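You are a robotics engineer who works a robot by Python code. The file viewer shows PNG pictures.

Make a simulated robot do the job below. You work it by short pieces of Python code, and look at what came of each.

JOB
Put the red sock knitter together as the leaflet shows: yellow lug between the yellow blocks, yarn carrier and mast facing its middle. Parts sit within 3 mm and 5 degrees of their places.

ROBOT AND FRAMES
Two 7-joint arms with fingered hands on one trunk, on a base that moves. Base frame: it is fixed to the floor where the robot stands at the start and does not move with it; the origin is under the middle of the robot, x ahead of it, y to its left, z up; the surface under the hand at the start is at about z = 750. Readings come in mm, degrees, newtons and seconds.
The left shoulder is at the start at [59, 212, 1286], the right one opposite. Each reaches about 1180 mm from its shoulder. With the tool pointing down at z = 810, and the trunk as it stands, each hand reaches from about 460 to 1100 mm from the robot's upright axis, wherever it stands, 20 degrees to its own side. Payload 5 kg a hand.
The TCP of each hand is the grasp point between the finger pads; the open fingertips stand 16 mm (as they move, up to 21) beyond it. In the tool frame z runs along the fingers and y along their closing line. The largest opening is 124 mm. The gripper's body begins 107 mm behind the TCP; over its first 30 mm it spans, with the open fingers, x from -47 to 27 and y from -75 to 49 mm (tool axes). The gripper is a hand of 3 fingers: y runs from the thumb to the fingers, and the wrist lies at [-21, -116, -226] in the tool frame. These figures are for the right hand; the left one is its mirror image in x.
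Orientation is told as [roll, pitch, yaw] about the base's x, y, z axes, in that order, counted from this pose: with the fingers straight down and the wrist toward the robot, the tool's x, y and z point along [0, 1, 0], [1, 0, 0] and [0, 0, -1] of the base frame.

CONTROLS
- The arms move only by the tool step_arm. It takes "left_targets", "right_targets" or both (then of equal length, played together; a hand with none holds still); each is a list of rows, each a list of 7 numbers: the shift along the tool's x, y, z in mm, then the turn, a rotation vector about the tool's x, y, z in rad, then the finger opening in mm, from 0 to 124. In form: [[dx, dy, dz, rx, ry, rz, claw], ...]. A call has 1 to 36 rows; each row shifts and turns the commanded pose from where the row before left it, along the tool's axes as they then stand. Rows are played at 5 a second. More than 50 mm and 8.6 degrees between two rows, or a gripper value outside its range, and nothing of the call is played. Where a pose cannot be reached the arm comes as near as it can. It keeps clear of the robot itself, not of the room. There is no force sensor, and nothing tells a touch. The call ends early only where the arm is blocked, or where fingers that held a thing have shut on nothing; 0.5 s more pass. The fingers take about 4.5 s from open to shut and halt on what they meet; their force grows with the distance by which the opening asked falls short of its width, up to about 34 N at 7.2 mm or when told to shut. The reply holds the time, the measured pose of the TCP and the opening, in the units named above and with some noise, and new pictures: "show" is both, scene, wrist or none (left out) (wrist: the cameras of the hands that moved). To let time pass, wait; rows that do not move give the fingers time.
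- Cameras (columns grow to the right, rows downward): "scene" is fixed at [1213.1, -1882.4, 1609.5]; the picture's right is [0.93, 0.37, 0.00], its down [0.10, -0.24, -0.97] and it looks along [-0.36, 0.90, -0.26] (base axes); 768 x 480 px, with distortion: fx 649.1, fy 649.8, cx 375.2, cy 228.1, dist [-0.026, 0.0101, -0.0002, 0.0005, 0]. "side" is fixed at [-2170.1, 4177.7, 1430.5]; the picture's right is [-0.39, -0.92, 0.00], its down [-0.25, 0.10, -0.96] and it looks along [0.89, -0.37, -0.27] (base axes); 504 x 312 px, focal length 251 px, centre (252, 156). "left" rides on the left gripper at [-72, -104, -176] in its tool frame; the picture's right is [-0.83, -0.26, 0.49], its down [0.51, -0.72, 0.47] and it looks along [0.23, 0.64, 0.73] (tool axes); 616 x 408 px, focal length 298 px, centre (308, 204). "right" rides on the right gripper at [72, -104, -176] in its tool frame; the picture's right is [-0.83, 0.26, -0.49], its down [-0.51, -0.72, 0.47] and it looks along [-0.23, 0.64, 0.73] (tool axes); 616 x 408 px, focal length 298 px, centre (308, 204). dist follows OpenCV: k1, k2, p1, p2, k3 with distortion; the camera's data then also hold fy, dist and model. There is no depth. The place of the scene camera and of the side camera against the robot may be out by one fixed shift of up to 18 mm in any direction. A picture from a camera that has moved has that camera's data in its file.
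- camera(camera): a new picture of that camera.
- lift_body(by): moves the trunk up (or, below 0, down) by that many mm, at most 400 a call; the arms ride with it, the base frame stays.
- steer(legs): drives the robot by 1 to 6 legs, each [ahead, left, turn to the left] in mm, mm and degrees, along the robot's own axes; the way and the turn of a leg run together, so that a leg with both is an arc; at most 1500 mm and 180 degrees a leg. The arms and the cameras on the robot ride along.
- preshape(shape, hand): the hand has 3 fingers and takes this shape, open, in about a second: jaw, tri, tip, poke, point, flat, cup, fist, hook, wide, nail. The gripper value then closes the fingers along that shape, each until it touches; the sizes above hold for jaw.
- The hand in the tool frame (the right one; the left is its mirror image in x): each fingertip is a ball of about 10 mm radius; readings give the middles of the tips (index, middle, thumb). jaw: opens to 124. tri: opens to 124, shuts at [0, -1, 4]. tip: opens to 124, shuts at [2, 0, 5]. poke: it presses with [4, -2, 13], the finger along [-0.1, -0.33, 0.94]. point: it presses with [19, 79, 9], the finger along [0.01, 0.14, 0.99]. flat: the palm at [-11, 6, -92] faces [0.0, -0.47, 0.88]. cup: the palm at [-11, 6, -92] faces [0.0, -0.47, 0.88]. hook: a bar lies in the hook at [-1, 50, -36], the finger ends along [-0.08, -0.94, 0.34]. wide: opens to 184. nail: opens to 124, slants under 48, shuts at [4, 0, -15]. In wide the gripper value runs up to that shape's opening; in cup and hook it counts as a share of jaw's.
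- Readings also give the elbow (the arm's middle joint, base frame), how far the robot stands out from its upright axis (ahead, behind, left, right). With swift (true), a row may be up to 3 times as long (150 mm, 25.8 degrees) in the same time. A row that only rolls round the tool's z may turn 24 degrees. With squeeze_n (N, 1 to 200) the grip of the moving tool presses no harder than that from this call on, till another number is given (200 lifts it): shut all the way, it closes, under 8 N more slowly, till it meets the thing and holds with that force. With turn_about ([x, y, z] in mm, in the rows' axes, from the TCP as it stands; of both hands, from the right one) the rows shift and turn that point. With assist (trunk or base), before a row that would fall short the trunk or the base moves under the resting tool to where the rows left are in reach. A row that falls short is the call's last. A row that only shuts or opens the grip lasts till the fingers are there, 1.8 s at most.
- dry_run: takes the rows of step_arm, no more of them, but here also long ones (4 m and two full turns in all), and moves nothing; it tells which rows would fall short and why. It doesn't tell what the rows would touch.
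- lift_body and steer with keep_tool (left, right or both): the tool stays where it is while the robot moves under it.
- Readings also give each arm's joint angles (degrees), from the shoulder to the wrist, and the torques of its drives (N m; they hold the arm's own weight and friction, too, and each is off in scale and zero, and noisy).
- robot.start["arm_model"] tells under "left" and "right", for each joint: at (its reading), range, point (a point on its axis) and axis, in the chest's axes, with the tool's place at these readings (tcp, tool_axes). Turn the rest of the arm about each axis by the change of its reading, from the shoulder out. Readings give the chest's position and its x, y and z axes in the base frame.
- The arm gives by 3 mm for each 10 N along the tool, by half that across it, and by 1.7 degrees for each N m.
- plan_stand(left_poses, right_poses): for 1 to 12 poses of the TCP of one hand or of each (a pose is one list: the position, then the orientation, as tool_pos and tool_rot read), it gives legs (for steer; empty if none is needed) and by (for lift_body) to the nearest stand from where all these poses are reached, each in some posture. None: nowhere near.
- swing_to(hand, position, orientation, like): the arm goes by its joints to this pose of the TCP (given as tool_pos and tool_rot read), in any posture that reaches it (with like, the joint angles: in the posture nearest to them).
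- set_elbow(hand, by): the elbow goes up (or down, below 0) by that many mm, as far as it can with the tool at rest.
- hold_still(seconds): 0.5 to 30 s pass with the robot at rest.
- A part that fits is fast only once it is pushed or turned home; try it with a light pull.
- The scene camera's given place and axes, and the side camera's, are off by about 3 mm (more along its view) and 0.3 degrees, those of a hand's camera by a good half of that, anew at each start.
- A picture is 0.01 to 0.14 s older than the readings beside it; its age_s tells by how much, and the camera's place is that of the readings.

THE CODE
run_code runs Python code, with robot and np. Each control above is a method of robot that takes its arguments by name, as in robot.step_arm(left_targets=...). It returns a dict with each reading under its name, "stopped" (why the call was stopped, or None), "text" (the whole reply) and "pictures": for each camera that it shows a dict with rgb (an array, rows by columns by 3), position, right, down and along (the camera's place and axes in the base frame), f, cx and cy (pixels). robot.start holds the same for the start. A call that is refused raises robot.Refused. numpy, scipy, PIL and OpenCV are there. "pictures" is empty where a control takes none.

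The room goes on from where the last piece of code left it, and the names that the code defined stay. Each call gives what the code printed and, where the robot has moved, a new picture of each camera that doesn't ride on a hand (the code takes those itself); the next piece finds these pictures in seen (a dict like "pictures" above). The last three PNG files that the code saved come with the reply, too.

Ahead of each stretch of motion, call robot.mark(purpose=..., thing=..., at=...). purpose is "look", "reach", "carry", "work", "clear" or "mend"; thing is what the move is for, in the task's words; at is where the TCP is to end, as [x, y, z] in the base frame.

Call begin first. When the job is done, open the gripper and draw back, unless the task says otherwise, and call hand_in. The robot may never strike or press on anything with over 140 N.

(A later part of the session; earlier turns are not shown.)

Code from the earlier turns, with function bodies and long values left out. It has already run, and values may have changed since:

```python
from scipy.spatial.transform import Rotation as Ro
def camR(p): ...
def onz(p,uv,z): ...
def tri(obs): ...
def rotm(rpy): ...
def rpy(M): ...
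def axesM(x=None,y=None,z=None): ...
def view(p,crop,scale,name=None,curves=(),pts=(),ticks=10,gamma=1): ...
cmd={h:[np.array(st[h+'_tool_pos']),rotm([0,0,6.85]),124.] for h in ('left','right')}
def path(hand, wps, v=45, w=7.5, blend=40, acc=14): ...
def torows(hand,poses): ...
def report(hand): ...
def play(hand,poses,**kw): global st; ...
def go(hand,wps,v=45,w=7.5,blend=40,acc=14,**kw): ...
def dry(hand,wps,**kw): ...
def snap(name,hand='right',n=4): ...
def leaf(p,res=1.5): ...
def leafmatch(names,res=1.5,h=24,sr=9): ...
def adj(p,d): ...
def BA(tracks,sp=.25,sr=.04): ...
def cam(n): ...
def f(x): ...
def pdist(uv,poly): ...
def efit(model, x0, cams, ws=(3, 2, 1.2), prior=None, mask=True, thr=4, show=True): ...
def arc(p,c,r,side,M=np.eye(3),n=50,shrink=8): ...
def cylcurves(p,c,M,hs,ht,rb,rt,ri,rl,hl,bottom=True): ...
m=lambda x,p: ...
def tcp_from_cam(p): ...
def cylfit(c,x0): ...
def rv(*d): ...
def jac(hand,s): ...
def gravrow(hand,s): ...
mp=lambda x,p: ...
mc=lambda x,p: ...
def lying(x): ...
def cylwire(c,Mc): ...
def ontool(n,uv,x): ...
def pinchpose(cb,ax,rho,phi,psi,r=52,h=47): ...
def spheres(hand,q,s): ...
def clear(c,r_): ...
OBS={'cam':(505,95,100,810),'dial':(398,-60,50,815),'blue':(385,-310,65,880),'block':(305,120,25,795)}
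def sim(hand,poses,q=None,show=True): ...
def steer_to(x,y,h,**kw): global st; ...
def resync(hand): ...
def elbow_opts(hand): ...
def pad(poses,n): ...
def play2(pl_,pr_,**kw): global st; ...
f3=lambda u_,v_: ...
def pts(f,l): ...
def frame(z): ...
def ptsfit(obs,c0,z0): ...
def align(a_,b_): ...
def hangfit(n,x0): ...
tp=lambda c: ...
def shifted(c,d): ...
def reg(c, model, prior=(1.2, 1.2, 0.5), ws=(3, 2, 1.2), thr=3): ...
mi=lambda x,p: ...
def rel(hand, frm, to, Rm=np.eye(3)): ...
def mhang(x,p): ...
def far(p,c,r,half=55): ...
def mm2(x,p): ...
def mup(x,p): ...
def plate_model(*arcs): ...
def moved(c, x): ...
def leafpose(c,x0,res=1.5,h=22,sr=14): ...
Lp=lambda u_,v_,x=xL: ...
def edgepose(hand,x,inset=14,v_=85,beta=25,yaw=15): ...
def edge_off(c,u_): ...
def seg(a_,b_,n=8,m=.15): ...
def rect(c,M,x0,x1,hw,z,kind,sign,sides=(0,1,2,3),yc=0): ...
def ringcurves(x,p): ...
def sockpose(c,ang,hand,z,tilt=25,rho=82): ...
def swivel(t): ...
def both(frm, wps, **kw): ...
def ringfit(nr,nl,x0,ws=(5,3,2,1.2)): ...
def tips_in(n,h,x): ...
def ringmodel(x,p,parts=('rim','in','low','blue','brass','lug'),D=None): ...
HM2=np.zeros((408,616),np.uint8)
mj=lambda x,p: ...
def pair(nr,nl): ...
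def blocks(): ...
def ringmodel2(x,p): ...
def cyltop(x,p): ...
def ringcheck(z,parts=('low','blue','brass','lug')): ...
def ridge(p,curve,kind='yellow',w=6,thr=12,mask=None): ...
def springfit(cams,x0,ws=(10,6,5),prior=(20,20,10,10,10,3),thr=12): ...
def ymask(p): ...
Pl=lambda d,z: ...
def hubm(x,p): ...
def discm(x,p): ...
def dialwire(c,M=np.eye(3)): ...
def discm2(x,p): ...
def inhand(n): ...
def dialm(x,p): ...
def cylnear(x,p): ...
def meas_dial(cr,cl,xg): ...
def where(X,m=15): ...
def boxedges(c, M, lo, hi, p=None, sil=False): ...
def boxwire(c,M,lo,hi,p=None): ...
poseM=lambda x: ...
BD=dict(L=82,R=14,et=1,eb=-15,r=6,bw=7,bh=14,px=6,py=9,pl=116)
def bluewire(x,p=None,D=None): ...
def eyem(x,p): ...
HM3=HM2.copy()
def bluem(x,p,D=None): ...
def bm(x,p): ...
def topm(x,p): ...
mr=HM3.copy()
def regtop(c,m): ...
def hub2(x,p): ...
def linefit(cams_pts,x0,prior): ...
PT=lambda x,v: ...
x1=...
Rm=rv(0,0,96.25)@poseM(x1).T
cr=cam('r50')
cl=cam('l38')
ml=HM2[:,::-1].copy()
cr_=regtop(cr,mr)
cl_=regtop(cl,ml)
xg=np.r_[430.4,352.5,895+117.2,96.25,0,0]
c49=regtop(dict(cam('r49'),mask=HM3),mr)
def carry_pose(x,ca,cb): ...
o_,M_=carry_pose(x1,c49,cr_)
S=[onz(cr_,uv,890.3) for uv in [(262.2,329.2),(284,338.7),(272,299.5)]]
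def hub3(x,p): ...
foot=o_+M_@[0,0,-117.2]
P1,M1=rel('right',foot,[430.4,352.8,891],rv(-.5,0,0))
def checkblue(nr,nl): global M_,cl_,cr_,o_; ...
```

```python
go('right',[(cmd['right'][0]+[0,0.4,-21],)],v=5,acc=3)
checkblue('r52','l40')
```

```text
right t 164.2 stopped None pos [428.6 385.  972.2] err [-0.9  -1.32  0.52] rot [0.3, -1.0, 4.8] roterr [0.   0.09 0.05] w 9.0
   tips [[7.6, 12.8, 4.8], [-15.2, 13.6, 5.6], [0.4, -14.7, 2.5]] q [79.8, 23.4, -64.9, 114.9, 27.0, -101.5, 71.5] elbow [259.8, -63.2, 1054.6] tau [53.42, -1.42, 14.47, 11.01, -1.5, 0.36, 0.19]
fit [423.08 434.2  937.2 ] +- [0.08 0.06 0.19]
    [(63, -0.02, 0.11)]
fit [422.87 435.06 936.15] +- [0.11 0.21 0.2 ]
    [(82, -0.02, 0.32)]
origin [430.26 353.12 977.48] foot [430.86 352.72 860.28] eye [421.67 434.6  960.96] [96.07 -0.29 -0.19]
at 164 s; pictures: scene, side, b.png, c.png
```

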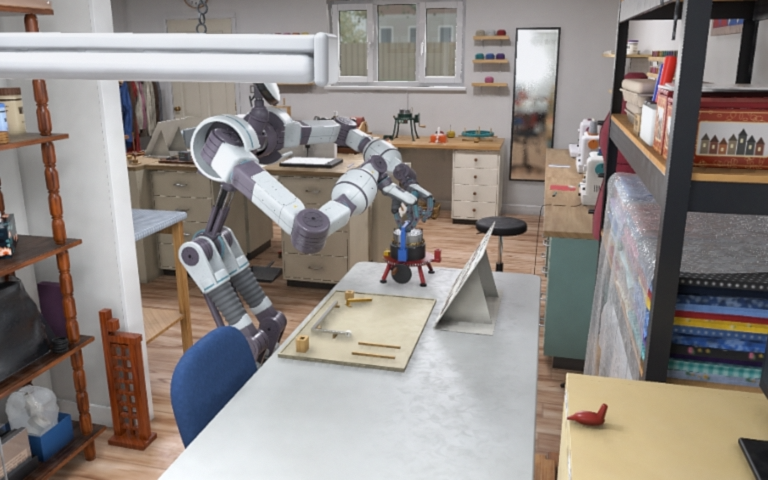

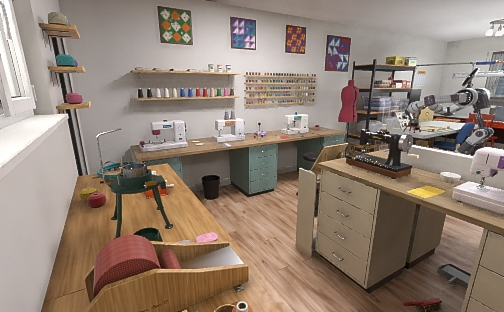

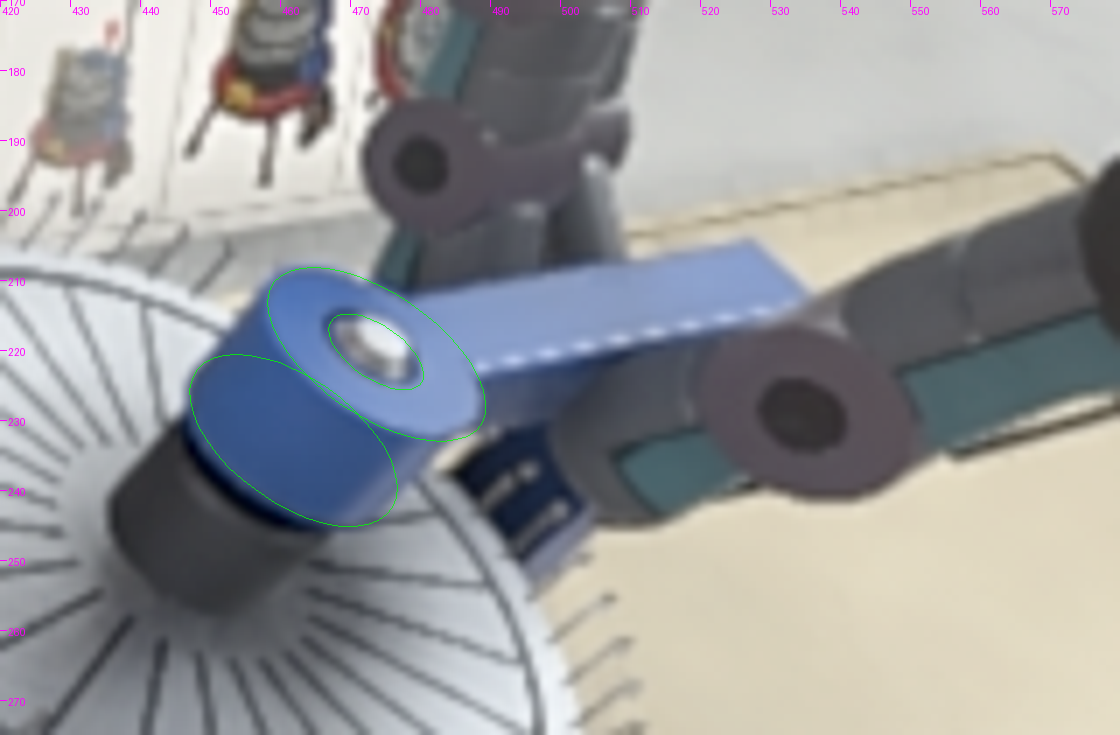

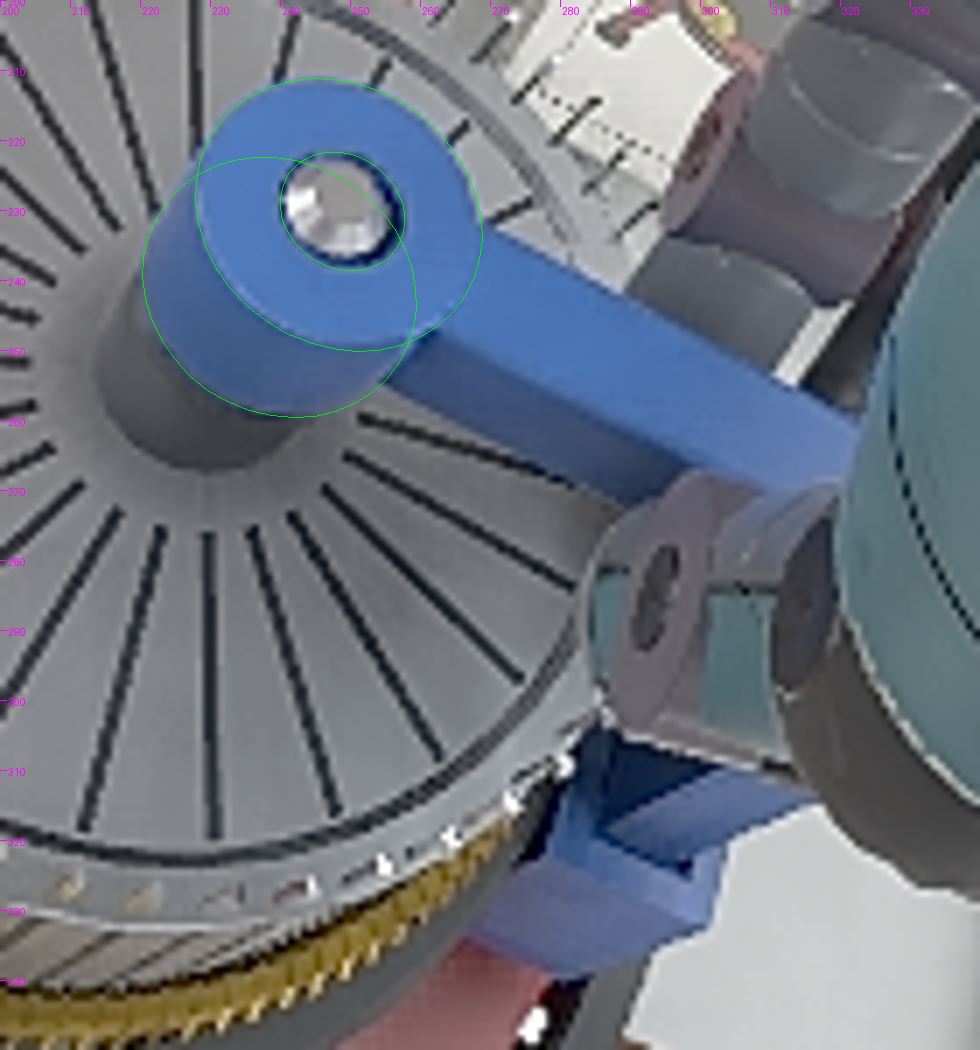

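```python
robot.mark(purpose='work',thing='blue arm',at=[429,385,966])
go('right',[(cmd['right'][0]+[0,0.2,-7],)],v=3,acc=2)
checkblue('r53','l41')
```

```text
right t 165.2 stopped None pos [428.7 386.  968.5] err [-0.8  -0.52  3.82] rot [0.3, -1.2, 4.6] roterr [ 0.02 -0.11 -0.15] w 9.3
   tips [[7.6, 12.8, 4.8], [-15.2, 13.6, 5.6], [0.4, -14.7, 2.5]] q [79.4, 23.4, -65.1, 114.7, 26.5, -101.1, 71.5] elbow [255.6, -62.1, 1050.7] tau [46.73, -0.15, 11.59, 8.65, -0.83, -0.21, -0.09]
fit [420.94 433.65 937.04] +- [0.07 0.06 0.18]
    [(65, -0.02, 0.12)]
fit [422.74 435.16 936.28] +- [0.1  0.22 0.21]
    [(82, 0.03, 0.3)]
origin [430.01 354.35 973.25] foot [430.64 354.11 856.05] eye [421.38 435.85 956.83] [96.1  -0.31 -0.12]
at 165 s; pictures: scene, side, b.png, c.png
```

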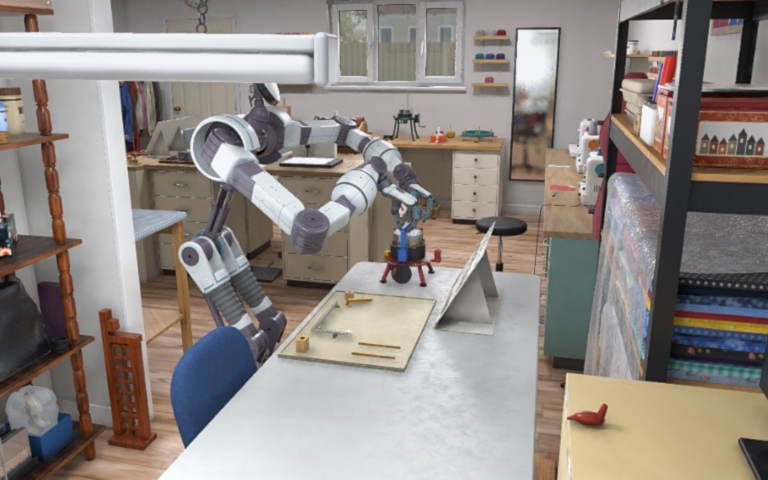

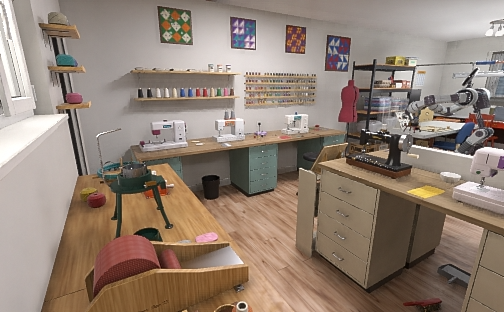

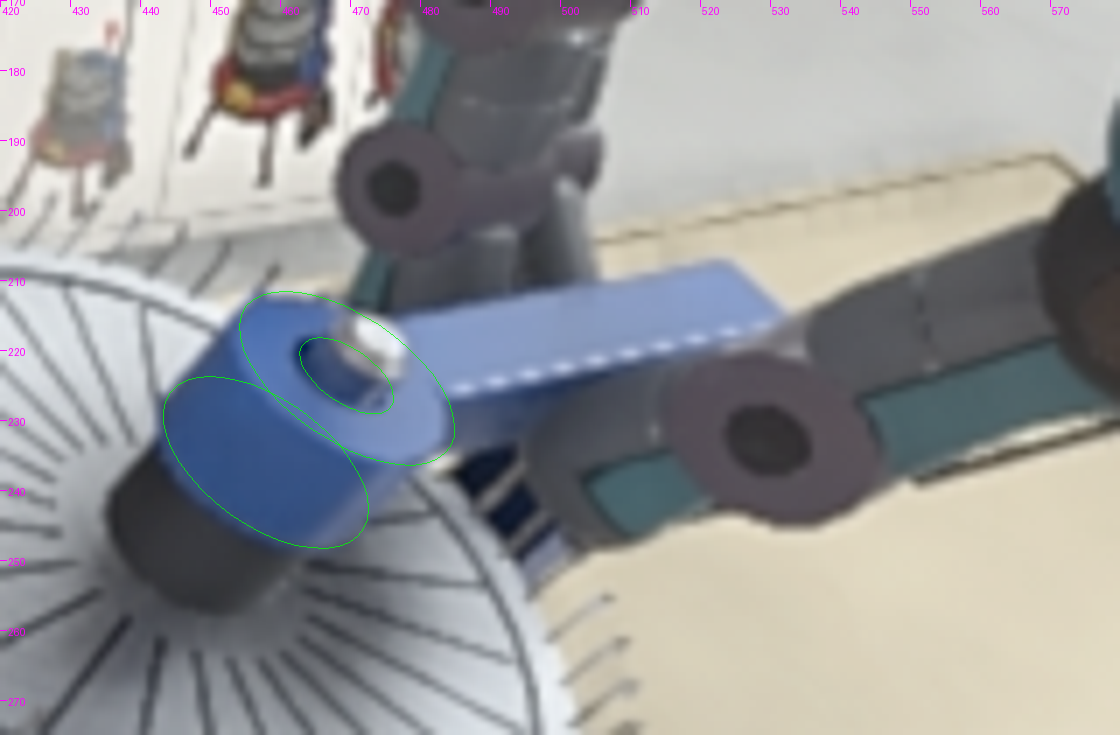

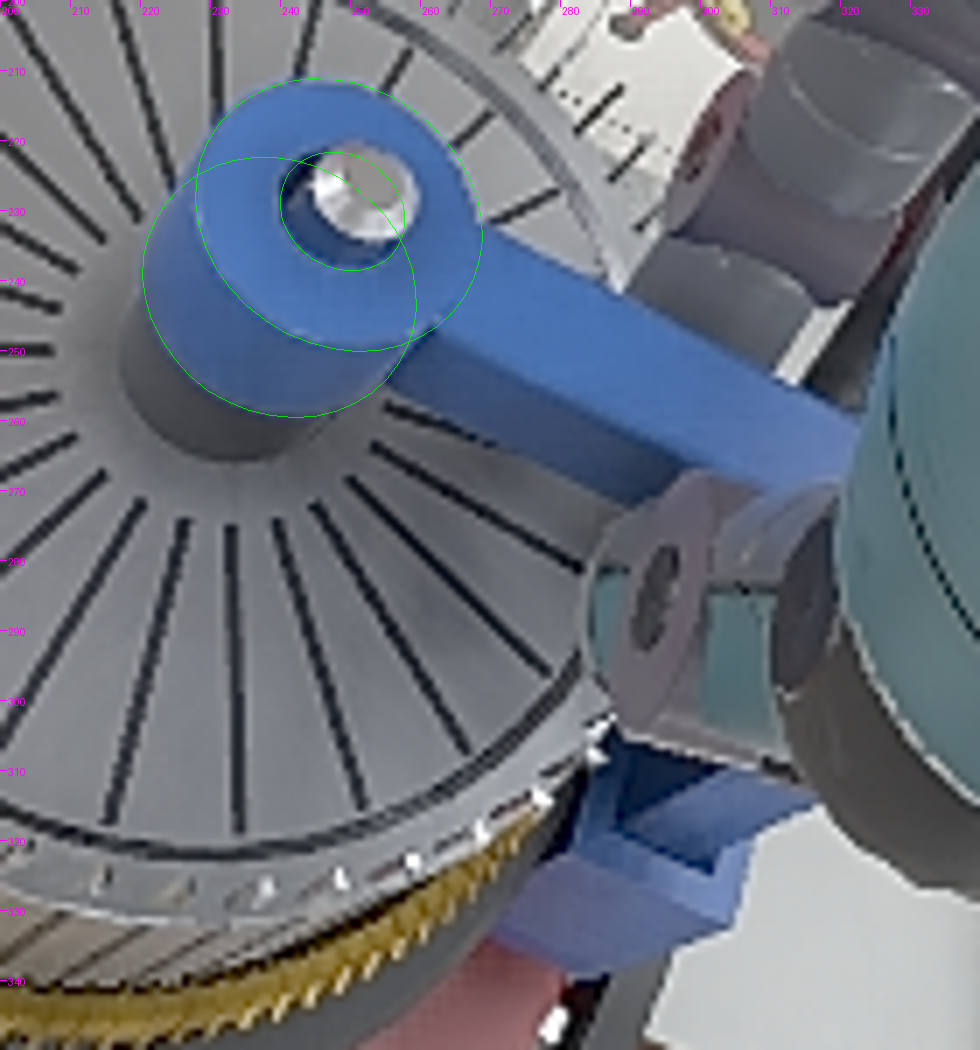

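```python
where([370,95,780])
view(cam('r38'),(60,125,160,265),8,'a.png',gamma=.8); view(cam('l41'),(525,295,616,380),12,'b.png',gamma=.8)
view(cam('r40'),(0,60,300,408),3,'c.png',gamma=.8,ticks=20)
```

```text
r2 [ 78. 179.] 337 [ 418. -126. 1142.]
r3 [52. 84.] 253 [ 430. -146. 1024.]
r4 [52. 84.] 256 [ 432. -144. 1031.]
r5 [ 54. 106.] 276 [ 434. -149. 1056.]
l2 [493. 206.] 492 [579. 623. 892.]
r7 [ 58. 342.] 299 [ 419.   44. 1188.]
l3 [515. 150.] 361 [594. 475. 835.]
r8 [ 58. 342.] 299 [ 419.   44. 1187.]
l4 [520. 157.] 356 [591. 471. 833.]
l5 [530. 167.] 355 [588. 475. 857.]
r9 [ 58. 342.] 299 [ 418.   43. 1188.]
l6 [540.  92.] 298 [ 584.  323. 1018.]
r10 [ 59. 342.] 299 [ 418.   43. 1187.]
l7 [540.  93.] 298 [ 585.  322. 1018.]
l8 [370. 120.] 468 [ 414.  448. 1125.]
r11 [ 59. 342.] 299 [ 418.   44. 1188.]
l9 [368. 105.] 449 [ 415.  443. 1110.]
r12 [ 59. 342.] 299 [ 418.   44. 1188.]
l10 [370.  97.] 436 [ 421.  440. 1097.]
r13 [ 58. 343.] 298 [ 418.   45. 1187.]
l11 [395. 134.] 536 [ 480.  465. 1203.]
r14 [ 58. 343.] 298 [ 419.   45. 1187.]
r18 [103. 142.] 275 [ 586.   17. 1029.]
l29 [588. 325.] 399 [ 314.  552. 1117.]
l31 [600. 321.] 387 [ 315.  554. 1099.]
r38 [122. 170.] 244 [ 271.  -30. 1020.]
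l32 [572. 316.] 481 [ 306.  659. 1130.]
r39 [123. 131.] 202 [274. -27. 966.]
r40 [122. 131.] 201 [274. -27. 966.]
r41 [124. 156.] 224 [273. -26. 995.]
l33 [572. 316.] 480 [ 306.  659. 1130.]
l34 [572. 316.] 480 [ 306.  659. 1130.]
l35 [572. 315.] 480 [ 306.  659. 1130.]
l36 [572. 316.] 481 [ 306.  659. 1130.]
l37 [572. 315.] 480 [ 306.  659. 1130.]
l38 [572. 316.] 480 [ 306.  659. 1130.]
l39 [572. 315.] 480 [ 306.  659. 1130.]
l40 [572. 315.] 480 [ 306.  659. 1130.]
l41 [572. 315.] 481 [ 306.  659. 1130.]
at 165 s; pictures: a.png, b.png, c.png
```

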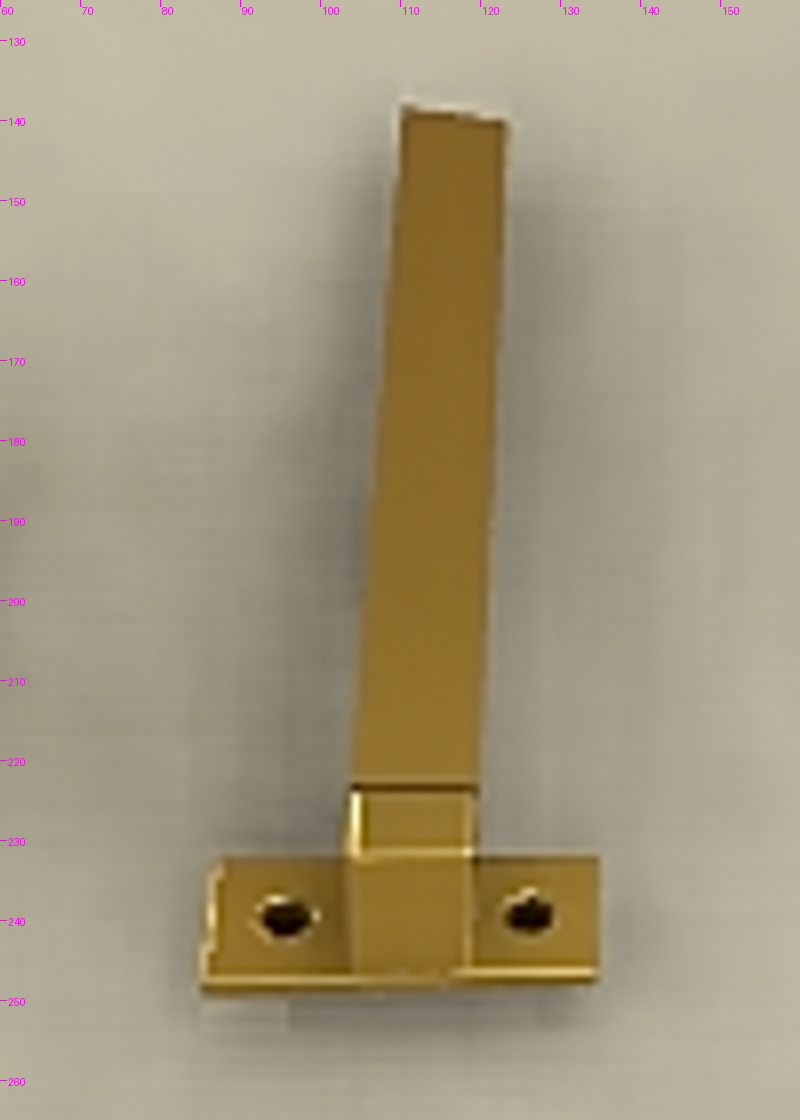

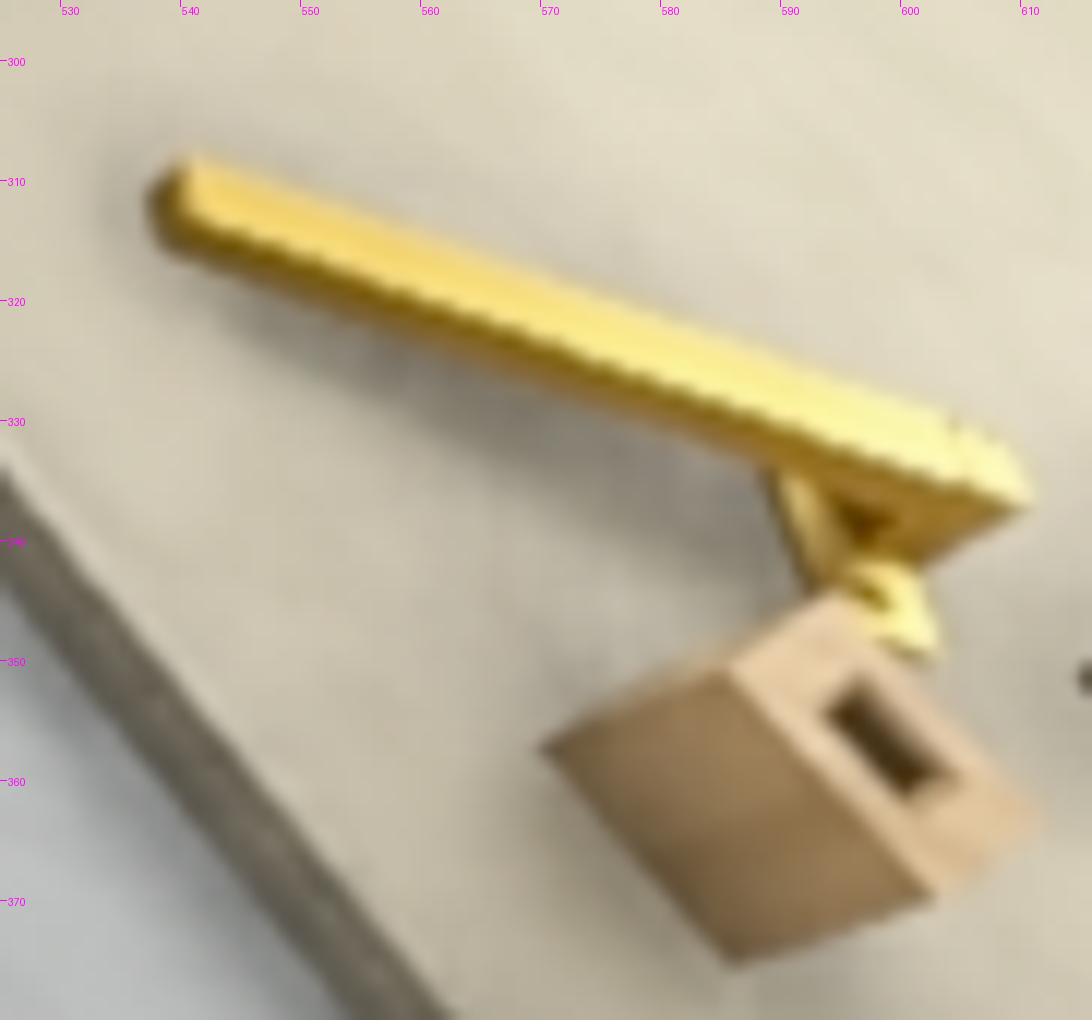

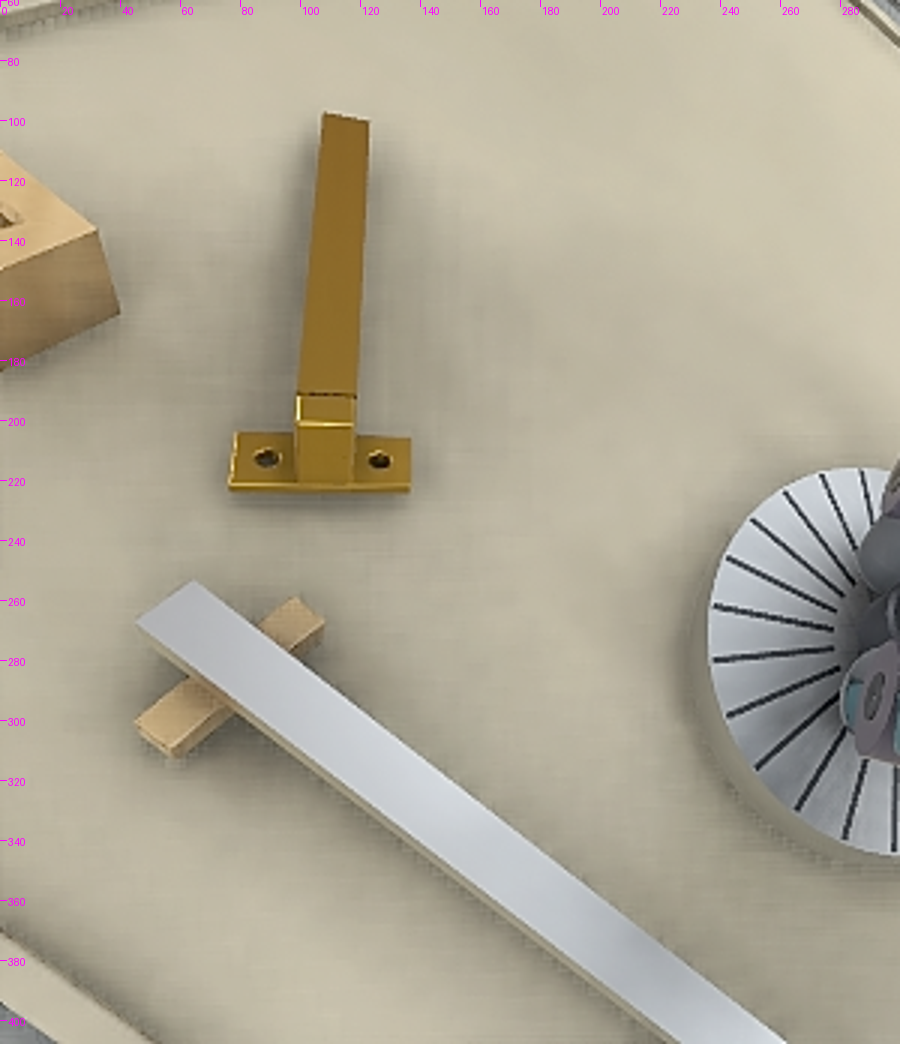

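```python
view(cam('r3'),(0,20,140,150),8,'a.png',gamma=.8); view(cam('l6'),(490,50,600,135),10,'b.png',gamma=.8); view(cam('r7'),(0,290,120,408),9,'c.png',gamma=.8)
print(tri([(cam('r38'),(116.6,139.3)),(cam('r40'),(115.5,98.7)),(cam('l41'),(541.3,310.3))]))
print(tri([(cam('r38'),(111.6,231.8)),(cam('r40'),(108.4,201.4)),(cam('l41'),(609.7,334.6))]))
```

```text
(array([390.7 , 130.91, 766.75]), [[-0.08, -0.19], [-0.35, 0.43], [-0.04, -0.22]])
(array([331.62,  54.05, 782.16]), [[-0.84, -0.02], [-0.44, 0.84], [-0.3, -0.59]])
at 165 s; pictures: a.png, b.png, c.png
```

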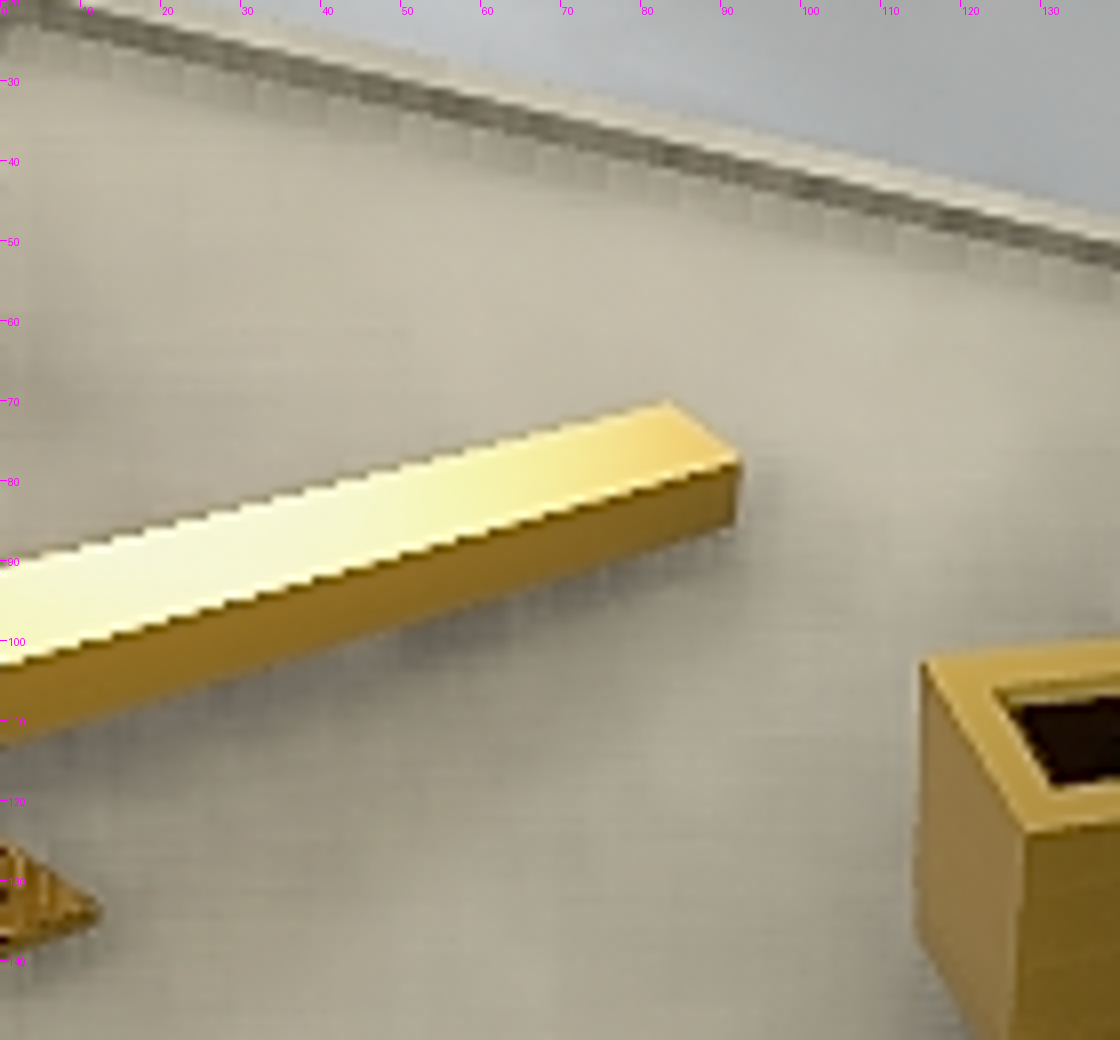

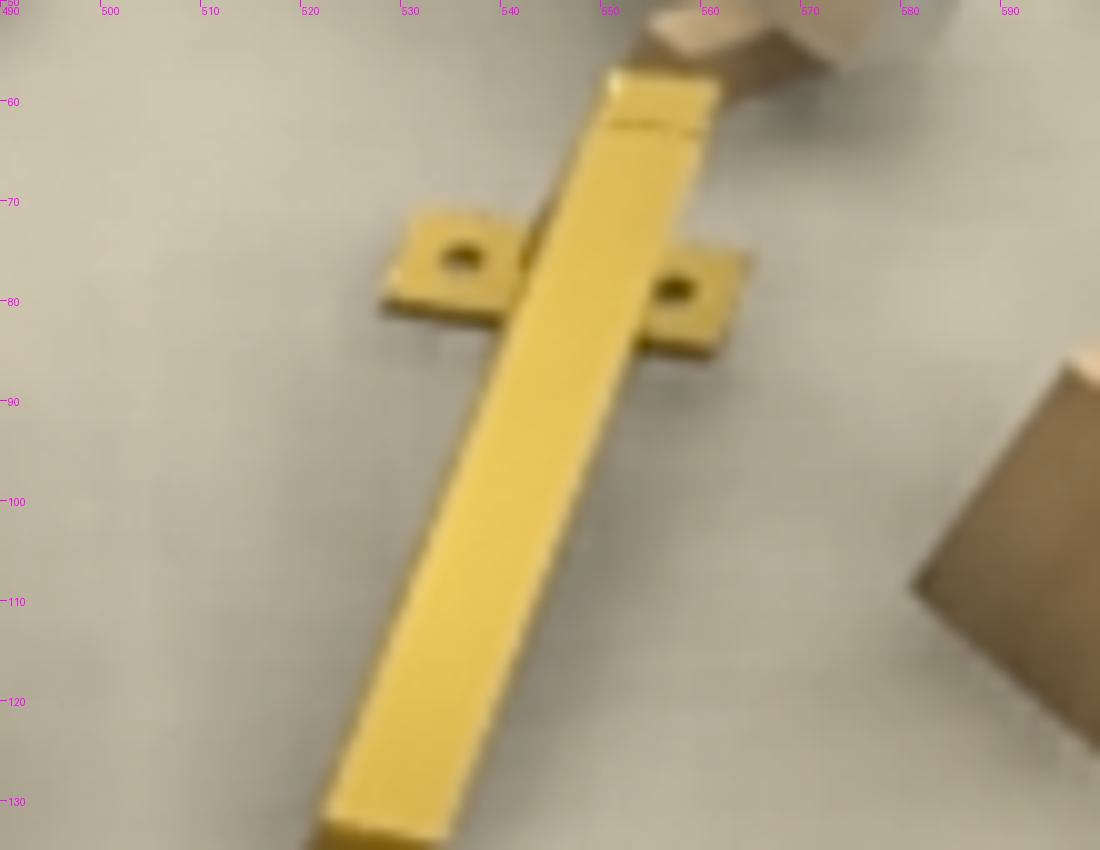

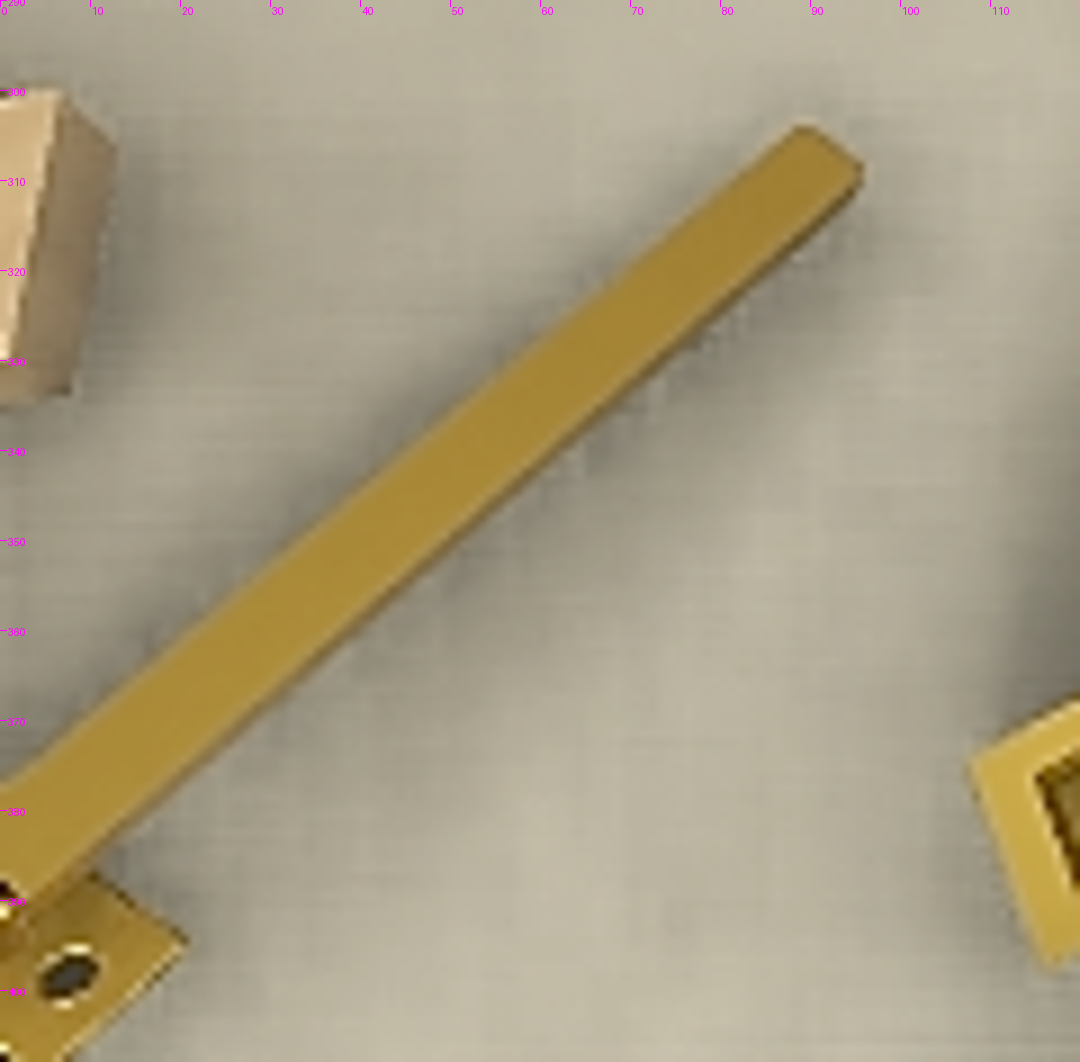

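```python
zc=np.array([331.62,54.05,782.16])-[390.7,130.91,766.75]; zc/=np.linalg.norm(zc); yc=np.cross([0,0,1],zc); yc/=np.linalg.norm(yc); MC0=axesM(y=yc,z=zc); print(MC0)
CM=lambda x,M0=None: Ro.from_rotvec(np.radians(x[3:6])).as_matrix()@(MC0 if M0 is None else M0)
CP=lambda x,v,M0=None: np.array(x[:3])+np.array(v,float)@CM(x,M0).T
# x[6]=half width, 7=L, 8=plate back x, 9=plate half y, 10=plate low z, 11=plate top z - L, 12=plate thickness
c38,c3,c6,c7,c40=[cam(n) for n in ('r38','r3','l6','r7','r40')]
Ft=lambda s,k=-1:(lambda x:CP(x,[k*x[6],s*x[6],0])); Hd=lambda s:(lambda x:CP(x,[-x[6],s*x[6],x[7]])); Pt=lambda s,f=0:(lambda x:CP(x,[x[8]+f*x[12],s*x[9],x[7]+x[11]])); Pb=lambda s:(lambda x:CP(x,[x[8],s*x[9],x[10]]))
obs=[(c38,Ft(-1),(110.25,138.4)),(c38,Ft(1),(123.25,140.4)),(c38,Hd(-1),(103.75,232.2)),(c38,Hd(1),(119.4,232)),(c38,Pt(-1),(85.4,247.5)),(c38,Pt(1),(134.6,246.5)),(c38,Pb(-1),(86.5,232.1)),(c38,Pb(1),(134.9,232.1)),(c38,Pt(-1,1),(85.4,249.4)),(c38,Pt(1,1),(134.6,248.1)),
(c3,Ft(-1),(83.5,70.3)),(c3,Ft(1),(92.6,77.5)),(c3,Ft(1,1),(91.9,85.3)),(c3,Pb(1),(12.5,133.1)),
(c6,Ft(1),(522.2,132)),(c6,Ft(-1),(534.7,134.3)),(c6,Hd(1),(551,56.8)),(c6,Hd(-1),(562.2,58)),(c6,Pb(1),(528.3,79.7)),(c6,Pb(-1),(561.7,84.7)),(c6,Pt(1),(531.5,70.8)),(c6,Pt(-1),(565.3,75.2)),
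(c7,Ft(-1),(89.3,303.6)),(c7,Ft(1),(96.1,308.7)),(c7,Pb(1),(21,394.4))]
xy=linefit(obs,np.r_[390.2,130.3,762,0,0,0,5,99,17,17,85,0,3],np.array([5,5,5,5,5,5,1,5,5,5,8,3,2]))
YD=xy[6:].copy()
def yarnwire(c,M,p=None,D=None):
    w,L,n,hy,zl,zt,th=YD if D is None else D
    return boxwire(c,M,[-w,-w,0],[w,w,L],p)+boxwire(c,M,[w,-w,L-7],[n,w,L],p)+boxwire(c,M,[n,-hy,zl],[n+th,hy,L+zt],p)
print(CM(xy),CP(xy,[xy[6],0,0]),CP(xy,[xy[8]+xy[12],0,xy[10]]))
view(c38,(60,125,160,265),7,'a.png',gamma=.8,curves=yarnwire(xy[:3],CM(xy),c38)); view(cam('l41'),(525,295,616,380),10,'b.png',gamma=.8,curves=yarnwire(xy[:3],CM(xy),cam('l41')))
where([305,-80,772]); 
view(cam('l10'),(290,0,470,140),7,'c.png')
```

```text
[[-0.1   0.79 -0.6 ]
 [-0.12 -0.61 -0.78]
 [-0.99  0.    0.16]]
[390.98 131.85 761.35   0.76   0.45   0.47   4.6   99.46  16.71  15.99  86.1    0.13   2.76] +- [0.18 0.19 0.25 0.28 0.34 0.11 0.11 0.27 0.32 0.1  0.3  0.3  0.56] rms 1.131439411231611
[[-0.1   0.8  -0.59]
 [-0.11 -0.6  -0.79]
 [-0.99 -0.01  0.15]] [390.51 131.33 756.8 ] [337.82  61.65 755.13]
l2 [480. 199.] 662 [579. 623. 892.]
l3 [492. 160.] 531 [594. 475. 835.]
l4 [497. 167.] 524 [591. 471. 833.]
l5 [503. 173.] 524 [588. 475. 857.]
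l8 [402.  54.] 554 [ 414.  448. 1125.]
l9 [401.  37.] 533 [ 415.  443. 1110.]
l10 [403.  28.] 518 [ 421.  440. 1097.]
l11 [419.  71.] 619 [ 480.  465. 1203.]
at 165 s; pictures: a.png, b.png, c.png
```

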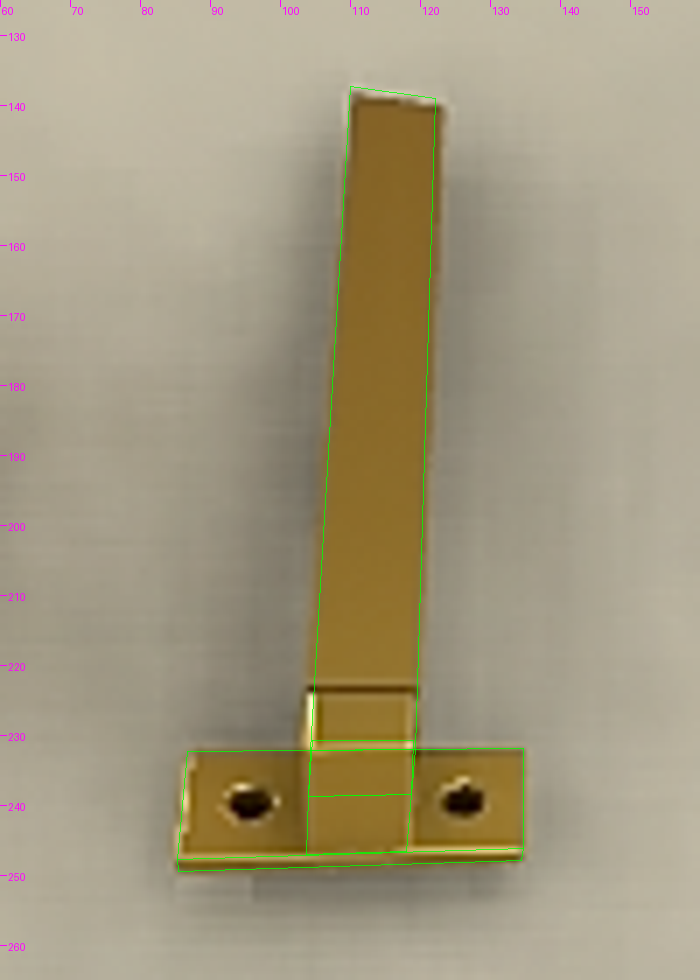

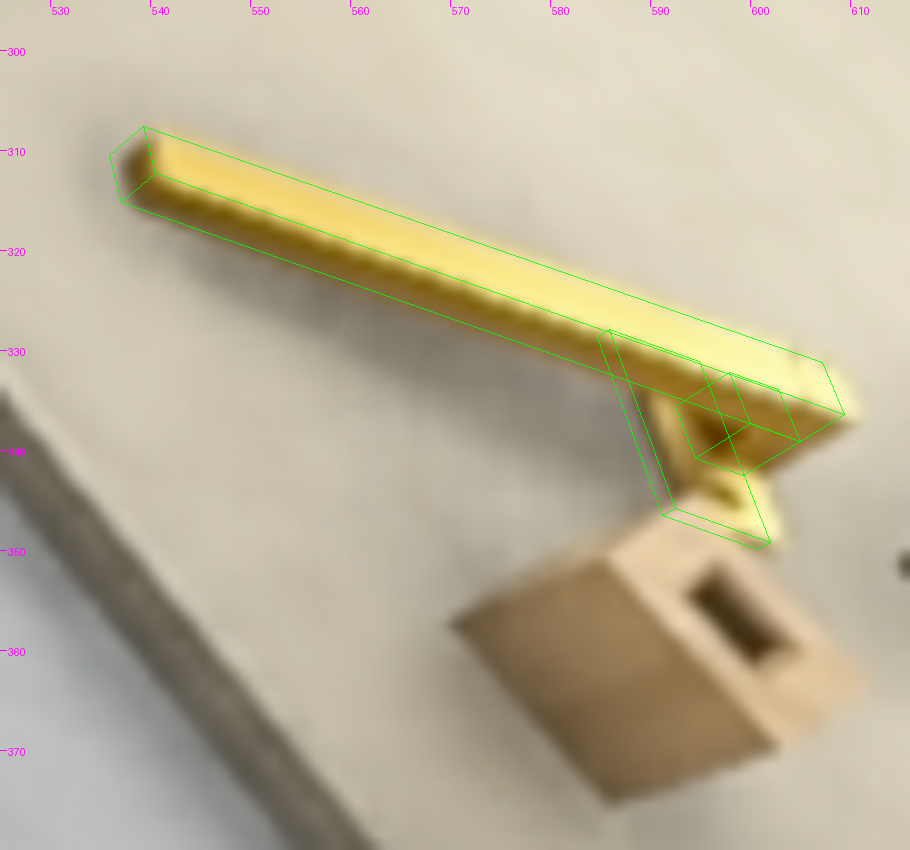

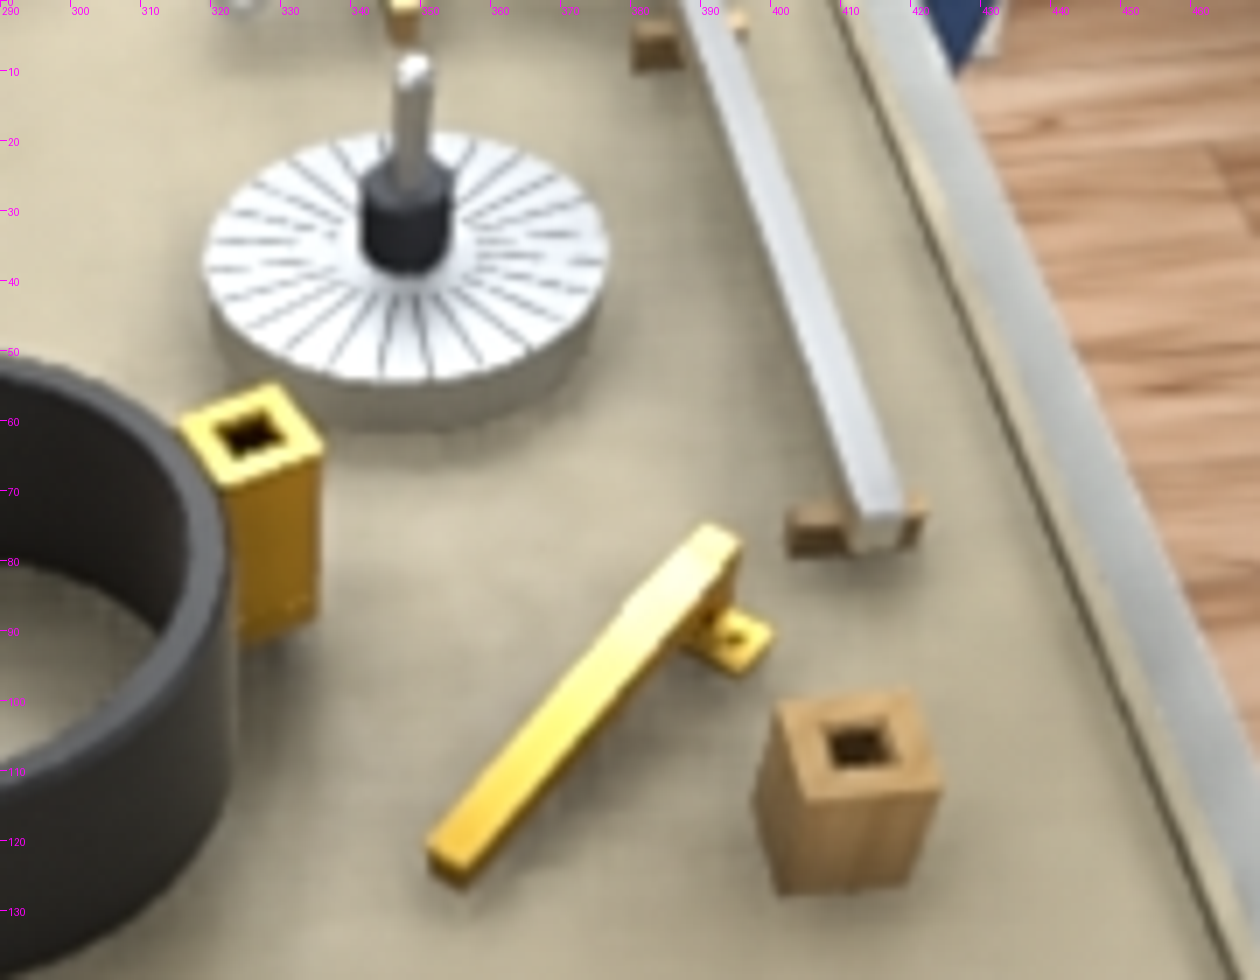

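```python
c10=cam('l10'); c11=cam('l11')
print('foot A',tri([(c40,(64.7,253.3)),(c38,(77,276.2)),(c10,(411.4,72.8))]))
print('foot B',tri([(c40,(44.8,267)),(c38,(62,287.3)),(c10,(418.4,72.5))]))
for uv in [(64.7,253.3),(262,407.7),(44.8,267),(226,407)]: print(onz(c40,uv,776))
view(c11,(340,20,460,130),9,'a.png'); view(cam('r41'),(330,320,450,408),9,'b.png')
ma=np.radians(6.7); mx=np.array([np.cos(ma),np.sin(ma),0]); mz=np.array([np.sin(ma),-np.cos(ma),0])
MF=(onz(c40,(64.7,253.3),776)+onz(c40,(44.8,267),776))/2-[0,0,5]; print(MF)
Gm=MF+135*mz+[0,0,4]
OBS.update(blue=(352,-315,25,802),post=(430.3,353.5,12,975),beam=(426,395,10,975),pin=(422,435.5,14,981))
def simseq(hand,legs,q=None,start=None):
    sv=cmd[hand]
    if start is not None: cmd[hand]=list(start)
    try:
        for wps in legs:
            ps=path(hand,wps); print(len(ps),'rows',end=' '); q=sim(hand,ps,q); cmd[hand]=list(ps[-1])
    finally: cmd[hand]=sv
    return q
Mm=rotm([0,0,186.7]); Mi=axesM(x=[0,0,1],y=[np.cos(np.radians(6.2)),np.sin(np.radians(6.2)),0]); Pi=np.array([540,444,1025.])
W=np.array([420,-130,930.])
simseq('right',[[(cmd['right'][0]+[0,0,50],),(W,rotm([0,0,80]))],[(Gm+[0,0,60],Mm),(Gm,)],[(Gm+[0,0,100],),(Pi+[0,-120,30],Mi),(Pi,)],[(Pi-[0,0,45],)]])
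```

```text
foot A (array([301.49,  41.3 , 776.6 ]), [[3.33, 0.03], [2.51, -1.75], [1.84, 0.36]])
foot B (array([291.43,  40.4 , 776.51]), [[2.92, -0.02], [2.07, -1.46], [1.48, 0.23]])
[300.53  42.43 776.  ]
[317.71 -92.46 776.  ]
[290.62  41.33 776.  ]
[305.51 -75.64 776.  ]
[295.58  41.88 771.  ]
16 rows q [ 65.21  78.46 -50.88  98.74 113.58 -64.56 -64.75] margin 45 elbow [   8.08 -398.86 1210.48] wrist [ 420.85 -247.74 1155.54]
   {('tips', 'cyl'): (5, 0), ('tips', 'pin'): (14, 0), ('tips', 'post'): (-1, 0), ('tips', 'beam'): (-19, 0), ('knuck', 'post'): (42, 0)}
18 rows q [  66.36   61.14  -64.63   99.94   88.52 -107.49 -142.17] margin 8 elbow [  90.3  -328.47 1108.74] wrist [ 423.65  -57.53 1000.54]
   {('tips', 'table'): (3, 17)}
32 rows q [  71.14   34.79  -65.93   94.3   -41.83   -0.04 -171.34] margin 1 elbow [ 197.6  -156.79 1023.52] wrist [ 449.14  207.31 1003.77]
   {('tips', 'table'): (17, 0)}
3 rows q [  63.62   31.22  -58.65   90.55  -48.22    4.9  -172.  ] margin 0 elbow [ 169.58 -135.79  976.73] wrist [449.26 207.27 958.68]
   {('thumb', 'cyl'): (25, 2), ('thumb', 'post'): (41, 2), ('tips', 'cyl'): (43, 2), ('thumb', 'beam'): (43, 2)}
at 165 s; pictures: a.png, b.png
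```

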